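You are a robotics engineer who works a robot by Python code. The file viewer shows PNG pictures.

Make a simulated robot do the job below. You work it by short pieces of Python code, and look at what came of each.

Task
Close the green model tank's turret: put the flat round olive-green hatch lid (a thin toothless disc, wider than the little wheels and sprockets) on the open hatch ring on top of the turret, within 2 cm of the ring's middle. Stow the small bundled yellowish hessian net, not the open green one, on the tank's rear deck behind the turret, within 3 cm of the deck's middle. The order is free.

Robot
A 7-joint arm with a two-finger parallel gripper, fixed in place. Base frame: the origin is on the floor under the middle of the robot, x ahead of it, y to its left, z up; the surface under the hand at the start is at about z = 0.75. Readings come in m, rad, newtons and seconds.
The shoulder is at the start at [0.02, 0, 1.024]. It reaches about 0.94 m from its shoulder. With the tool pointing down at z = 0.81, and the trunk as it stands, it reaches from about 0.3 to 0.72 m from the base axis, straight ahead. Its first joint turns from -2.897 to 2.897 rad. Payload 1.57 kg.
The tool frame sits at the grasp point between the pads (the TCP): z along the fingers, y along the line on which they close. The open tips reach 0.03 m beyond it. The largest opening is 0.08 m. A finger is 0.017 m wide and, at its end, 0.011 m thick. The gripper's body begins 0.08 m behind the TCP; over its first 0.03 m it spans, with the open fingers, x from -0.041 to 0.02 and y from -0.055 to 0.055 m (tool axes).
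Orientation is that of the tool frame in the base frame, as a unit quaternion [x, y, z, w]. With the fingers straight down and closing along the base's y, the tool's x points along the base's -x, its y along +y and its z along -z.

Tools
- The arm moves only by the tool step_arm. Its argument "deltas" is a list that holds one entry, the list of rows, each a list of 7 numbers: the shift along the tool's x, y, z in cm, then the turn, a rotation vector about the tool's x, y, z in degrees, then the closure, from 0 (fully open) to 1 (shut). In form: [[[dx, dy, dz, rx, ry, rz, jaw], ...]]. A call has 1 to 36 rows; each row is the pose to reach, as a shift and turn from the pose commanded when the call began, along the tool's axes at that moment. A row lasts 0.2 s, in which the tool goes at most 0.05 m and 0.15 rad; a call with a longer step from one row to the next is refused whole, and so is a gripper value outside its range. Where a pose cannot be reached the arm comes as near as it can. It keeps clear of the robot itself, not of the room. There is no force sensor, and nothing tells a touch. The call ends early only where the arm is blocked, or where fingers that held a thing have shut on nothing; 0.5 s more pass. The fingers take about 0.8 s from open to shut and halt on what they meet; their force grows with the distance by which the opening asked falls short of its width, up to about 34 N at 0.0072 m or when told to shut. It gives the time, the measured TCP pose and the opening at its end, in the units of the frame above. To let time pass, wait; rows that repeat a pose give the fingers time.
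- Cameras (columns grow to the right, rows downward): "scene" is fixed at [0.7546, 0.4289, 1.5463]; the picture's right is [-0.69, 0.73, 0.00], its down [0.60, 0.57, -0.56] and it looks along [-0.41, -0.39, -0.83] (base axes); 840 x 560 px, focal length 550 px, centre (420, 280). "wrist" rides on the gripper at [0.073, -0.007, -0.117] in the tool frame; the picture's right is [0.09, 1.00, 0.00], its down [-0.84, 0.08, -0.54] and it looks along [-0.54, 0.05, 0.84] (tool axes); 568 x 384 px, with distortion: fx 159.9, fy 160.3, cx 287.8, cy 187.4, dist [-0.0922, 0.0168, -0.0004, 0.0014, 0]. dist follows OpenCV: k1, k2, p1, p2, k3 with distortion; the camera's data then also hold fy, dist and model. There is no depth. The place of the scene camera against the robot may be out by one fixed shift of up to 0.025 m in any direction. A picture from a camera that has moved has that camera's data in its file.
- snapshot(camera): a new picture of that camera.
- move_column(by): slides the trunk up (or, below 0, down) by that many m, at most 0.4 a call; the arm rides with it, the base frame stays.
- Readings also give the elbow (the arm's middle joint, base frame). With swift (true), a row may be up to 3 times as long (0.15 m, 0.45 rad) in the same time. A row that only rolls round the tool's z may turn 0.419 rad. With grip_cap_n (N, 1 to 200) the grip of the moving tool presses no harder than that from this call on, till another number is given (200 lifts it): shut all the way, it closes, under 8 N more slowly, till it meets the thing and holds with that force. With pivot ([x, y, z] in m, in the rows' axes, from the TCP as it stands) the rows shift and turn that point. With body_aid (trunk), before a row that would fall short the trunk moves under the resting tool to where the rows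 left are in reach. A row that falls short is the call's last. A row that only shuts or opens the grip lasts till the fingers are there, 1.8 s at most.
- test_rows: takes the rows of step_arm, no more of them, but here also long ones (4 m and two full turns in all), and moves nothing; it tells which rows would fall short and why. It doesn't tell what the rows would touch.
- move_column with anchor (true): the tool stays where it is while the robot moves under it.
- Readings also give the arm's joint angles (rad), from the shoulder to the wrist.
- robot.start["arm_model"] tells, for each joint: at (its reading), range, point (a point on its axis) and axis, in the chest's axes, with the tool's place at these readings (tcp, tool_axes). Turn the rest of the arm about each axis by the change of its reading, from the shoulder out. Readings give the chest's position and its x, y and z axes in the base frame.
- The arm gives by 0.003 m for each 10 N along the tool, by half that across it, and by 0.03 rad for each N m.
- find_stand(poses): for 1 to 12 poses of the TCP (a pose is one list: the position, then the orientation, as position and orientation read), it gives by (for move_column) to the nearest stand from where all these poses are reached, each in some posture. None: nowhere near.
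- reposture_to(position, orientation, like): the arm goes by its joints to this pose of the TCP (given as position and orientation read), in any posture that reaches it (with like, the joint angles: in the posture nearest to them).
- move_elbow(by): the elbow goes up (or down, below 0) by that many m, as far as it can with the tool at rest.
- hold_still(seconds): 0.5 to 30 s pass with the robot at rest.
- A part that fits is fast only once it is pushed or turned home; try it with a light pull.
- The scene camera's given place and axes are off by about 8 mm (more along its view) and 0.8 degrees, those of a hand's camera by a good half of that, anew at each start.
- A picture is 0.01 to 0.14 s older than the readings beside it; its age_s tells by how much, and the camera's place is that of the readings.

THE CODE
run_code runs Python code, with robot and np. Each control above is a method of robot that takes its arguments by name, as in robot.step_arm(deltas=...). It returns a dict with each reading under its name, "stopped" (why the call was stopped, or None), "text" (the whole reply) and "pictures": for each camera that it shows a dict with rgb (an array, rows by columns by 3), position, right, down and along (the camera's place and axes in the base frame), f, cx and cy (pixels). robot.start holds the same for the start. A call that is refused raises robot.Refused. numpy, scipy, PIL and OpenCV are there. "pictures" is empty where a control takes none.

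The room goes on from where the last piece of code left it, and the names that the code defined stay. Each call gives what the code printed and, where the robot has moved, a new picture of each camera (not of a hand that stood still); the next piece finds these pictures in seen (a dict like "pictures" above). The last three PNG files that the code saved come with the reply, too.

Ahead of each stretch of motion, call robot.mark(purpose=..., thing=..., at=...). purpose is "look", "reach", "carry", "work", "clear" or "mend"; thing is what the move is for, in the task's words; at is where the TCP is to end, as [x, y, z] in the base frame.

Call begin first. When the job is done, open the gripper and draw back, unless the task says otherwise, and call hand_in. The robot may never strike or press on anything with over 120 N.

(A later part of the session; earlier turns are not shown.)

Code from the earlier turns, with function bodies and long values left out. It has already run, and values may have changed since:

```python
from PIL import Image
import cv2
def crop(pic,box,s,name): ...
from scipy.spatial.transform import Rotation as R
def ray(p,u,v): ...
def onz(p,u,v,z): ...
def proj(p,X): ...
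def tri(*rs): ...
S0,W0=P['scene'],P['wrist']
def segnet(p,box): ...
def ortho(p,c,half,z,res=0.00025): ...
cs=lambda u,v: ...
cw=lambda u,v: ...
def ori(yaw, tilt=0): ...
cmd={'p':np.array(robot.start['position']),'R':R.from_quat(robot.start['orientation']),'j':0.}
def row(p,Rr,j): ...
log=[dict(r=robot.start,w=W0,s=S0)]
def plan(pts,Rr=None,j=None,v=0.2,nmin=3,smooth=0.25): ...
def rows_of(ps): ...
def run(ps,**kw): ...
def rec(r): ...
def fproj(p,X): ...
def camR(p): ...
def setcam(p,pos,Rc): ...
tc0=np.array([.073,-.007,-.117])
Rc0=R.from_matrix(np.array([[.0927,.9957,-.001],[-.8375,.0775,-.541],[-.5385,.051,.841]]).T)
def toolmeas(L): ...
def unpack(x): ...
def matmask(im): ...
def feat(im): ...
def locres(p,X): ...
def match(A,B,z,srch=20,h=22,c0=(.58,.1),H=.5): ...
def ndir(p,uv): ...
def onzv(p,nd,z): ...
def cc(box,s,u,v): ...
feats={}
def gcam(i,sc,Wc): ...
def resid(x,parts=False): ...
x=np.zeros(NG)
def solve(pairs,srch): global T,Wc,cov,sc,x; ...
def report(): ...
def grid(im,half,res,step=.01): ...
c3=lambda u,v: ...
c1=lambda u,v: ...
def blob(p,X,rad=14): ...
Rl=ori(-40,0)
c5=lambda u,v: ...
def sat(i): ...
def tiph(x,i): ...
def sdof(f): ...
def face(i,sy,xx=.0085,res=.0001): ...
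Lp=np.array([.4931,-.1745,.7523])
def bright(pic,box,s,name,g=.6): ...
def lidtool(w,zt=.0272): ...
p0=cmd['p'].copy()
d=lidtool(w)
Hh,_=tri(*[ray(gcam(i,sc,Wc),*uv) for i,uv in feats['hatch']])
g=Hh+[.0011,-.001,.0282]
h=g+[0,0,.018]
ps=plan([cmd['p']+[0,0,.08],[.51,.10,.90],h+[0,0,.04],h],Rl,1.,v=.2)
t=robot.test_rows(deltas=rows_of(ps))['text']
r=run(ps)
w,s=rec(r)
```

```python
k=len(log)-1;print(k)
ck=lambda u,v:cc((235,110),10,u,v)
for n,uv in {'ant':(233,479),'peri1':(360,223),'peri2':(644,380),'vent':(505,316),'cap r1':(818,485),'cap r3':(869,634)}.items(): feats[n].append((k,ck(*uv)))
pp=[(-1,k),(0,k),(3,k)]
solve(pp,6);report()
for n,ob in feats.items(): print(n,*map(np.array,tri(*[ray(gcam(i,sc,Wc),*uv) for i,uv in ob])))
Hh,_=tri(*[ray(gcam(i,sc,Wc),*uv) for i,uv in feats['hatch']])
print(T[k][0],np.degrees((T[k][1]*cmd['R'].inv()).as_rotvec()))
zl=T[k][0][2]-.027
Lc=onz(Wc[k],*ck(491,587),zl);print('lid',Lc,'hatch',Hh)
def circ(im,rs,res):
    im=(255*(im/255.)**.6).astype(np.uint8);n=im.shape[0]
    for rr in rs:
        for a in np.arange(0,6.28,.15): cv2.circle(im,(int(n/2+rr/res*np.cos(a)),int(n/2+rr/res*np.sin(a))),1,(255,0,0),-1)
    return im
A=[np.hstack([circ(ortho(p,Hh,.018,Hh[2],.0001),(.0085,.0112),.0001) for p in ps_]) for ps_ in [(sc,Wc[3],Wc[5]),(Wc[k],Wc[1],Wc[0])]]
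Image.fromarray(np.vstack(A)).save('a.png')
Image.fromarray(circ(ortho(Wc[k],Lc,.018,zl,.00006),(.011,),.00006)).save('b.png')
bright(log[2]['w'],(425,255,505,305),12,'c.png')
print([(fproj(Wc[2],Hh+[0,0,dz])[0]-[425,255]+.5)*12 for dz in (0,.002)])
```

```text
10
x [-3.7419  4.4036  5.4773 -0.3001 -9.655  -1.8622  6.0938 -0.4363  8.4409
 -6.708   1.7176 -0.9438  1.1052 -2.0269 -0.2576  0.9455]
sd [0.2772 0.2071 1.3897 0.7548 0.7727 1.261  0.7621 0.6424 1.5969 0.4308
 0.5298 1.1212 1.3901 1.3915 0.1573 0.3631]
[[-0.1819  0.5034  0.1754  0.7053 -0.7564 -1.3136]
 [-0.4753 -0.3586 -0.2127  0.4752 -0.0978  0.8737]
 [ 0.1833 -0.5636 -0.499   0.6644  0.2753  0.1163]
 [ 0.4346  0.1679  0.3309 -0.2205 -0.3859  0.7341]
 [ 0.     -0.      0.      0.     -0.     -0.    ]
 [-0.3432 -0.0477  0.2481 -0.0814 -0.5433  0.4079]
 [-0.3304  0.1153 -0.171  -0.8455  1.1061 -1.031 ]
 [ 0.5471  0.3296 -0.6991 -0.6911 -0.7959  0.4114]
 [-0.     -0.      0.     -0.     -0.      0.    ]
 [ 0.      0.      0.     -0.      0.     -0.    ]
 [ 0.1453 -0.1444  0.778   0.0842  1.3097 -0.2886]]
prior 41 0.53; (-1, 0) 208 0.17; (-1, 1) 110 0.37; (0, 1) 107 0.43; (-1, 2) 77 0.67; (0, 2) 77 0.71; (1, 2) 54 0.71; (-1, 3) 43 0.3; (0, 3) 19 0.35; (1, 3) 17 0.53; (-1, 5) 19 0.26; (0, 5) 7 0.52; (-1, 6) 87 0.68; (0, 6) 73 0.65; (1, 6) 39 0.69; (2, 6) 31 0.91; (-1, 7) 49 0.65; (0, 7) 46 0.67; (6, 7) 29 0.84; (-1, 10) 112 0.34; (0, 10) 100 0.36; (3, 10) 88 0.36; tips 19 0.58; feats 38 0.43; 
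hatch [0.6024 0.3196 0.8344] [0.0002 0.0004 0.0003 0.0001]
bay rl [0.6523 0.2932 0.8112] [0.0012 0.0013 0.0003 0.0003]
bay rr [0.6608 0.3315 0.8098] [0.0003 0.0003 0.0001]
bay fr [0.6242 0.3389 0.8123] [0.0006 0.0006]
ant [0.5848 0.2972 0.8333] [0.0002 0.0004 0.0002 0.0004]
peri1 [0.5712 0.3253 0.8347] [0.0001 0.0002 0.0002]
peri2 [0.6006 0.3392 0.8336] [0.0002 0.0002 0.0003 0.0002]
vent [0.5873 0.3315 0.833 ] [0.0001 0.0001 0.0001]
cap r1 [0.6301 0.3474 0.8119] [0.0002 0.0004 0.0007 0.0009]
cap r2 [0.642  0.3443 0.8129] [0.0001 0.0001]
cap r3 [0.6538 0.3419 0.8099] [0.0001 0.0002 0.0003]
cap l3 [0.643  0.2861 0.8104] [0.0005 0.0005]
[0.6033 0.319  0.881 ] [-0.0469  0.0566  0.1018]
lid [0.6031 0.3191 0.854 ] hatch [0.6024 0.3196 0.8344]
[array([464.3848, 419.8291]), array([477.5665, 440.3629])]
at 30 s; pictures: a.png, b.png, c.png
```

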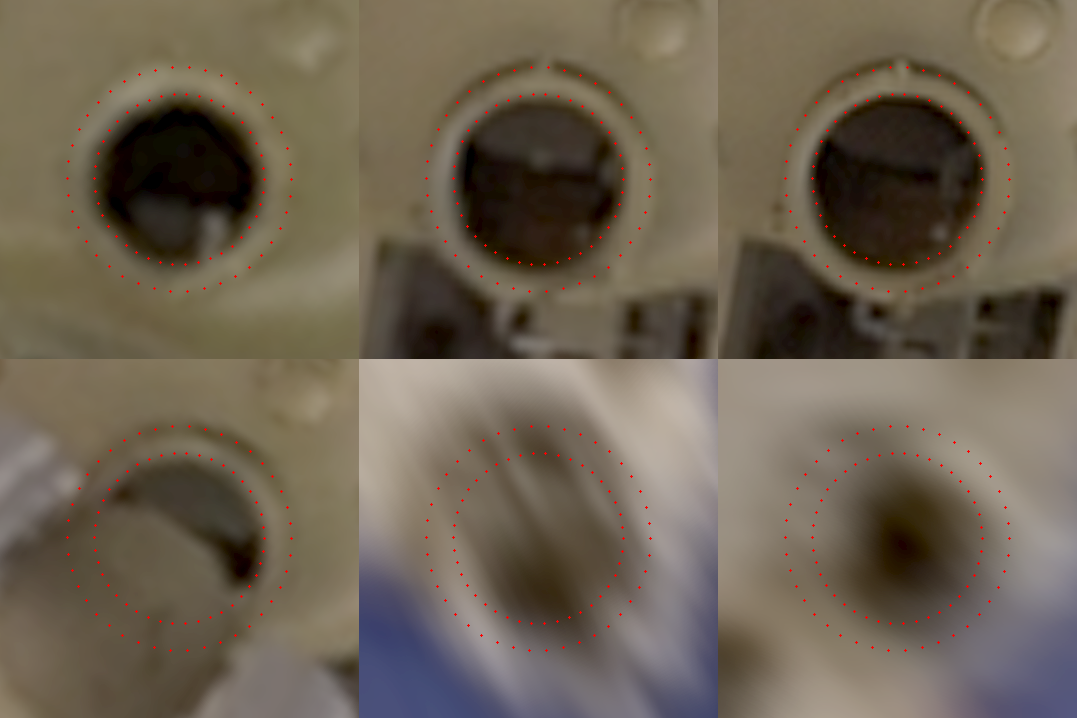

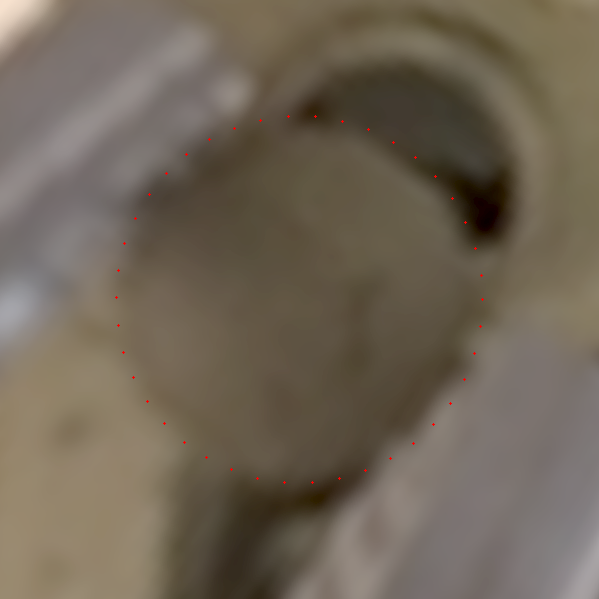

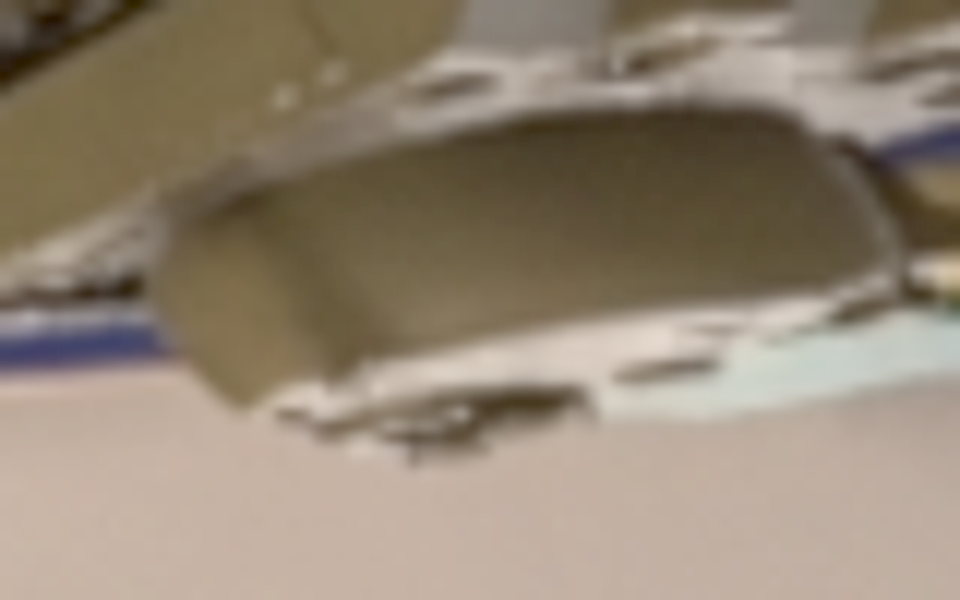

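```python
g=cmd['p']+[-.0008,.0007,-.0173]
robot.mark(purpose='carry',thing='hatch lid',at=list(map(float,g)))
r=run(plan([g+[0,0,.01],g],Rl,1.,v=.03))
w,s=rec(r);k=len(log)-1
solve([(-1,k),(0,k),(10,k)],5)
print(T[k][0],'lid bottom',T[k][0][2]-.0283)
bright(w,(235,110,335,200),10,'a.png')
Image.fromarray(np.hstack([circ(ortho(p,Hh,.028,.835,.0001),(.0085,.0112),.0001) for p in (Wc[10],Wc[k])])).save('b.png')
```

```text
clock: 30.9
position: [0.6018, 0.318, 0.8642]
orientation: [0.341, 0.94, 0.0, 0.0]
finger_gap: 0.0206
joint angles: [-0.387, 1.028, 0.258, 0.929, -0.236, 1.21, 1.304]
elbow: [0.3164, 0.1316, 1.1797]
joints allow a turn about the tool's z of: [1.92, -4.538]
trunk travel left (down, up): [-0.039, 0.076]
chest position: [-0.0006, 0.0, 1.0234]
chest axes: [[1.0, 0.0, 0.0002], [0.0, 1.0, 0.0001], [-0.0002, -0.0001, 1.0]]
cmd [0.6027 0.3192 0.8633] err [-0.0009 -0.0012  0.0009] [0.     0.     0.1219] stopped None
[0.6024 0.3188 0.8642] lid bottom 0.8358599735304337
at 31 s; pictures: scene, wrist, a.png, b.png
```

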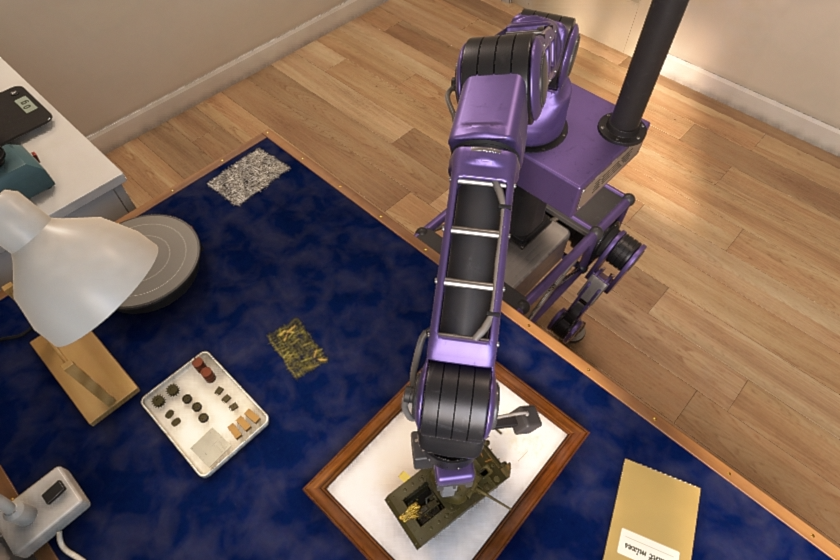

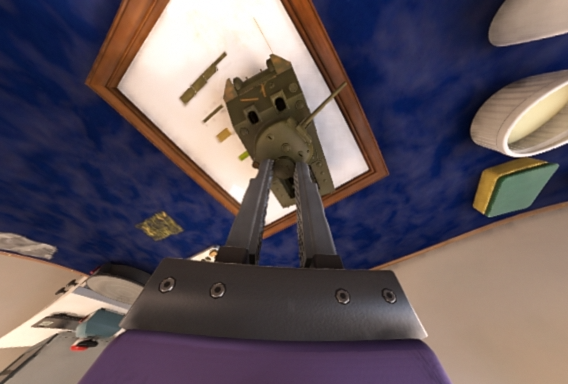

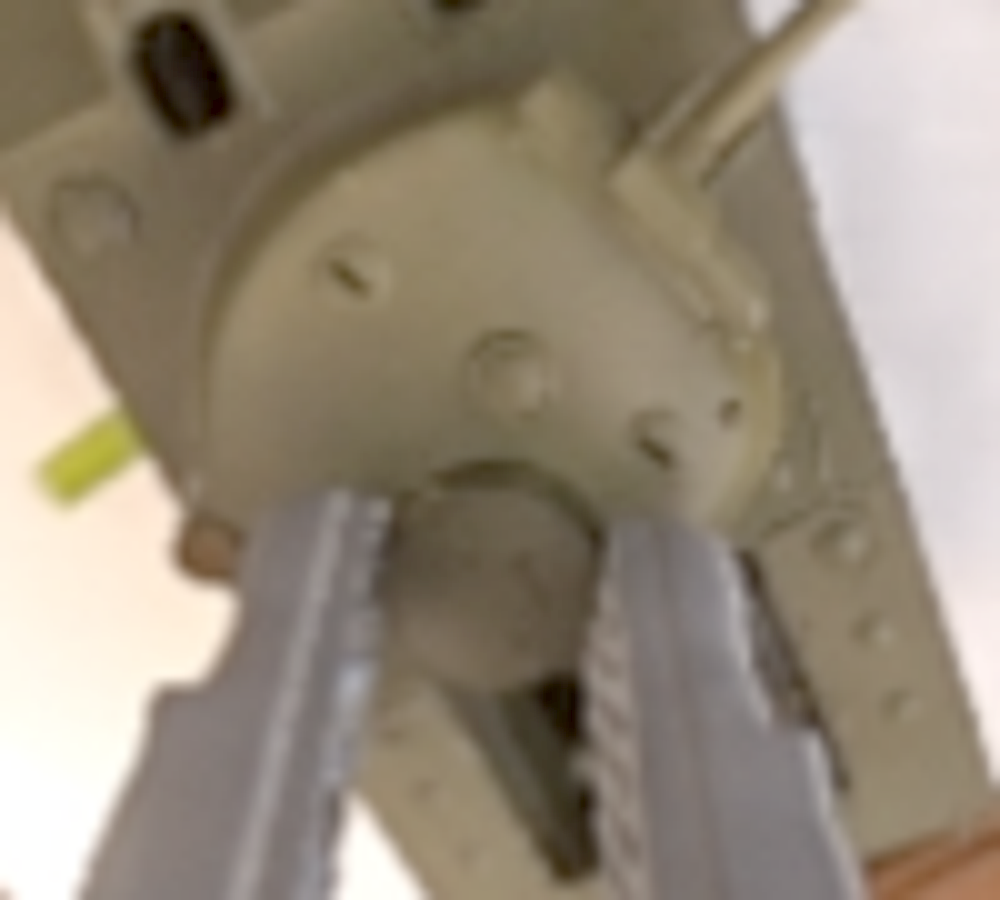

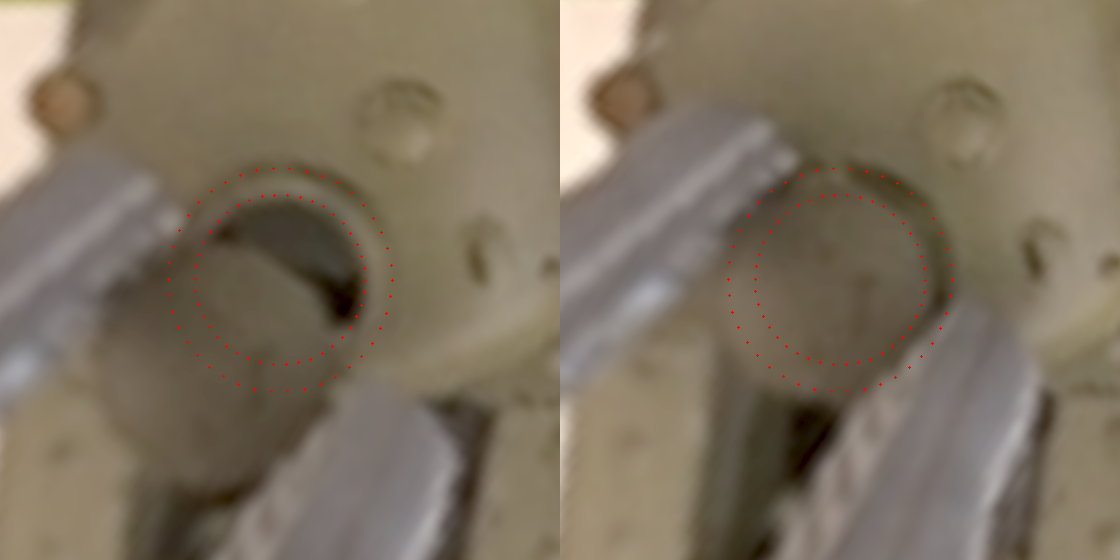

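```python
end=np.array([.54,.22,.97])
robot.mark(purpose='clear',thing='hatch lid',at=list(map(float,end)))
g=cmd['p'].copy()
op=[(g,Rl,1-o/.08) for o in (.025,.029,.034)]
j0=cmd['j'];cmd['j']=op[-1][2]
up=plan([g+[0,0,.09],end],Rl,0.,v=.15);cmd['j']=j0
up=[(p,q,op[-1][2] if i<2 else j) for i,(p,q,j) in enumerate(up)]
t=robot.test_rows(deltas=rows_of(op+up))['text'];print(t)
assert 'every row' in t
r=run(op+up)
w,s=rec(r);k=len(log)-1
solve([(-1,k),(0,k)],5)
bright(s,(375,440,495,555),8,'a.png',.7)
Image.fromarray(np.hstack([circ(ortho(p,Hh,.028,.836,.00014),(.0112,),.00014) for p in (sc,sat(k),Wc[k])])).save('b.png')
u,v=fproj(Wc[k],[.62,.32,.82])[0].astype(int);bright(w,(u-45,v-45,u+45,v+45),10,'c.png',.7)
rs=[]
for p,rad in ((sat(k),16),(Wc[5],20)):
    u,v=fproj(p,[.659,.312,.817])[0].astype(int);im=p['rgb'][v-rad:v+rad,u-rad:u+rad].astype(int)
    vv,uu=np.nonzero((im[...,1]-im[...,2]>50)&(im[...,1]>90));rs.append(ray(p,u-rad+uu.mean(),v-rad+vv.mean()))
N,e=tri(*rs);print('net',N,e,'from deck middle',np.linalg.norm(N-[.645,.3145,.811]),'from bay middle',np.linalg.norm(N-[.638,.316,.811]))
```

```text
every row is in reach
clock: 34.5
position: [0.5392, 0.2217, 0.9704]
orientation: [0.341, 0.94, -0.001, -0.001]
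finger_gap: 0.0789
joint angles: [-0.227, 0.604, 0.267, 1.395, -0.162, 1.168, 1.21]
elbow: [0.2496, 0.0629, 1.3032]
joints allow a turn about the tool's z of: [2.443, -4.712]
trunk travel left (down, up): [-0.039, 0.076]
chest position: [-0.0005, 0.0001, 1.0233]
chest axes: [[1.0, 0.0, 0.0], [0.0, 1.0, 0.0], [0.0, 0.0, 1.0]]
cmd [0.54 0.22 0.97] err [-0.0008  0.0017  0.0004] [-0.0685  0.1469  0.1219] stopped None
net [0.659  0.3099 0.81  ] [0.00012178801044310219, 0.0001217880104430948] from deck middle 0.01479314206593045 from bay middle 0.021914185267635895
at 35 s; pictures: scene, wrist, a.png, b.png, c.png
```

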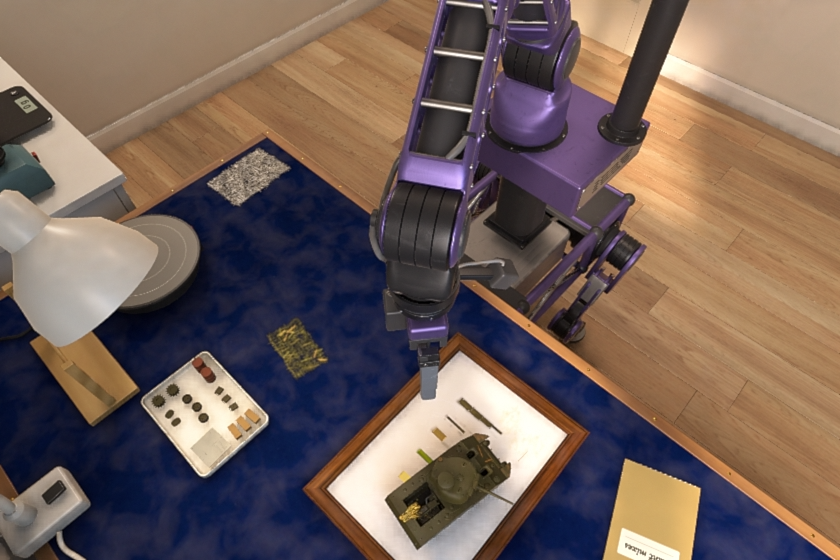

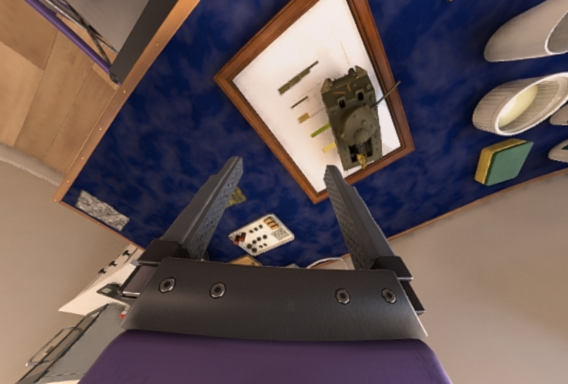

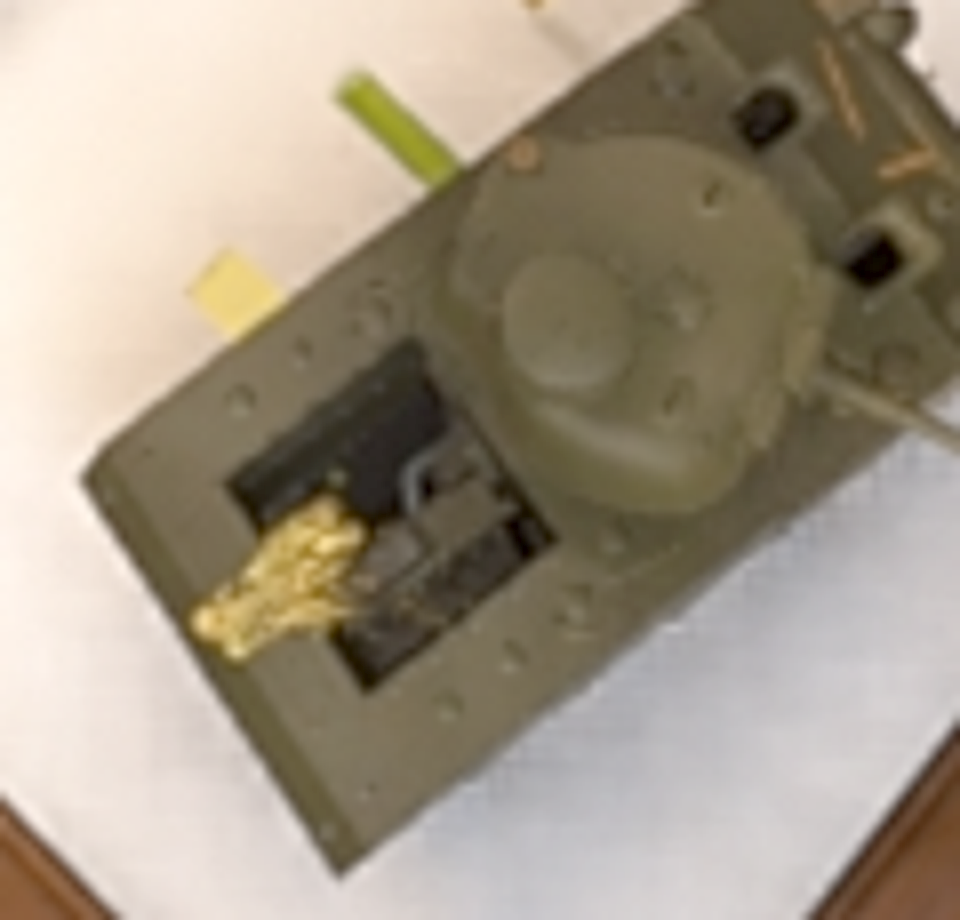

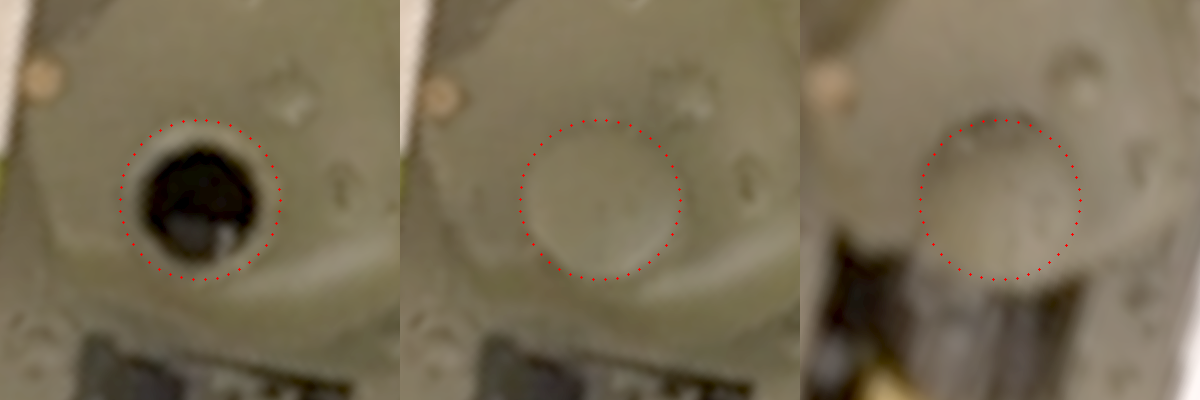

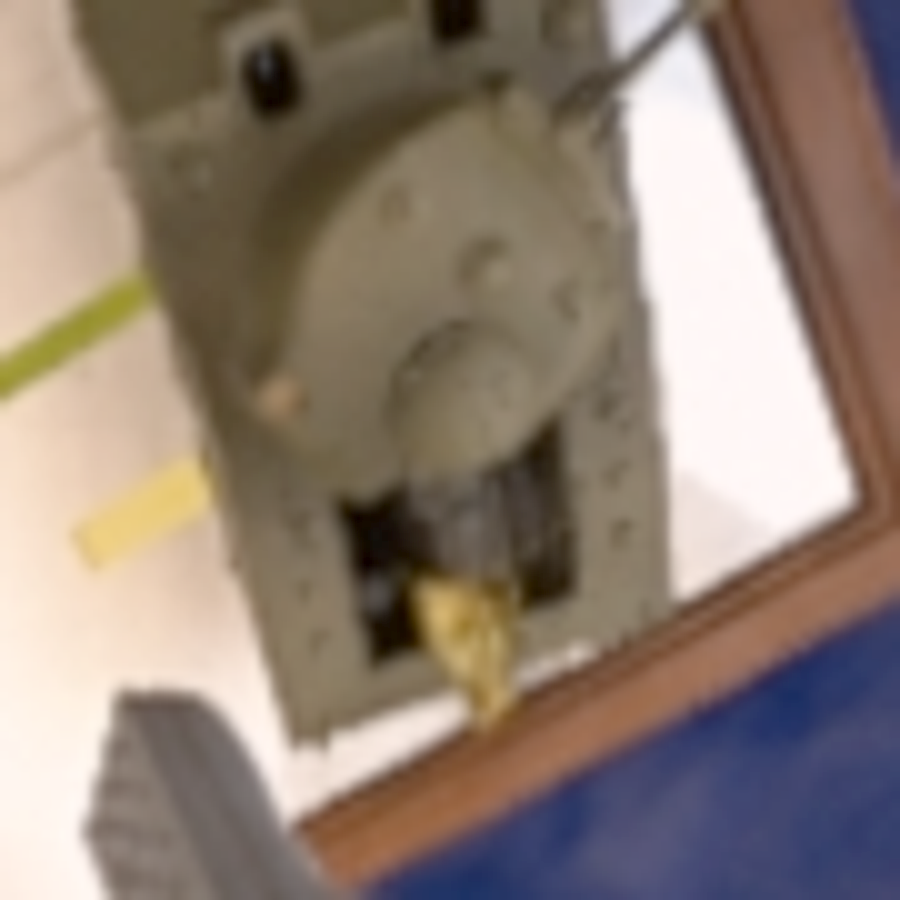

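```python
a=S0['rgb'].astype(float);b=log[-1]['s']['rgb'].astype(float)
Image.fromarray(np.clip(abs(a-b)*3,0,255).astype(np.uint8)).save('a.png')
Image.fromarray(np.hstack([ortho(p,(.61,.345),.08,.828,.0004) for p in (sc,sat(11),sat(12))])).save('b.png')
for p in (sc,sat(11),sat(12)):
    o=ortho(p,(.575,.385),.02,.828,.0002).mean(2);cols=np.arange(60,160);wt=np.clip(170-o[:,cols],0,None)
    print(np.degrees(np.arctan(np.polyfit(cols,(wt*np.arange(200)[:,None]).sum(0)/(wt.sum(0)+1e-9),1)[0])))
```

```text
-17.942284220210333
-19.23817108328606
-26.133194719832215
at 35 s; pictures: a.png, b.png
```

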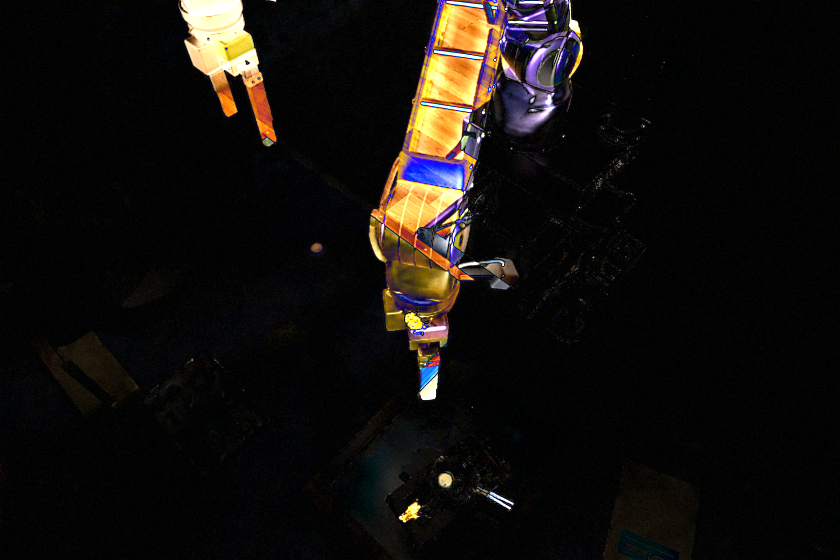

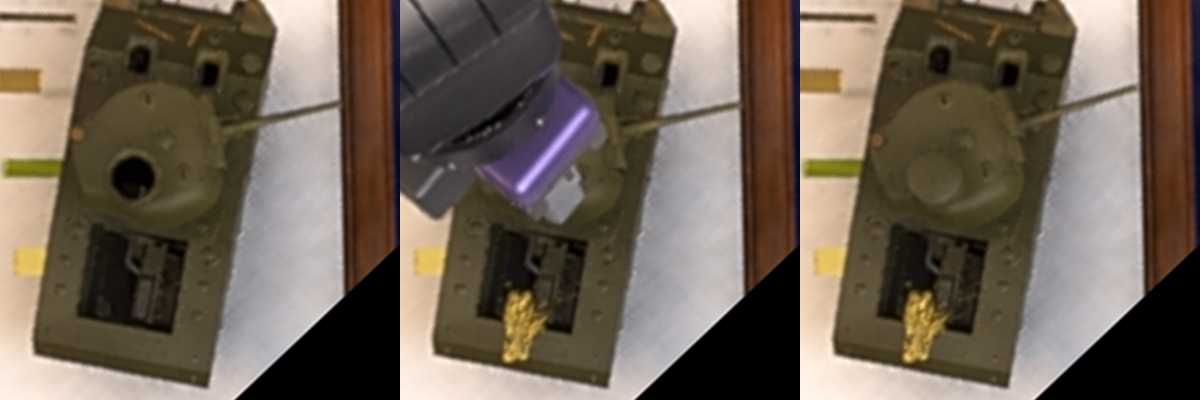

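Request:
hand_in()

```text
Handed in.
```

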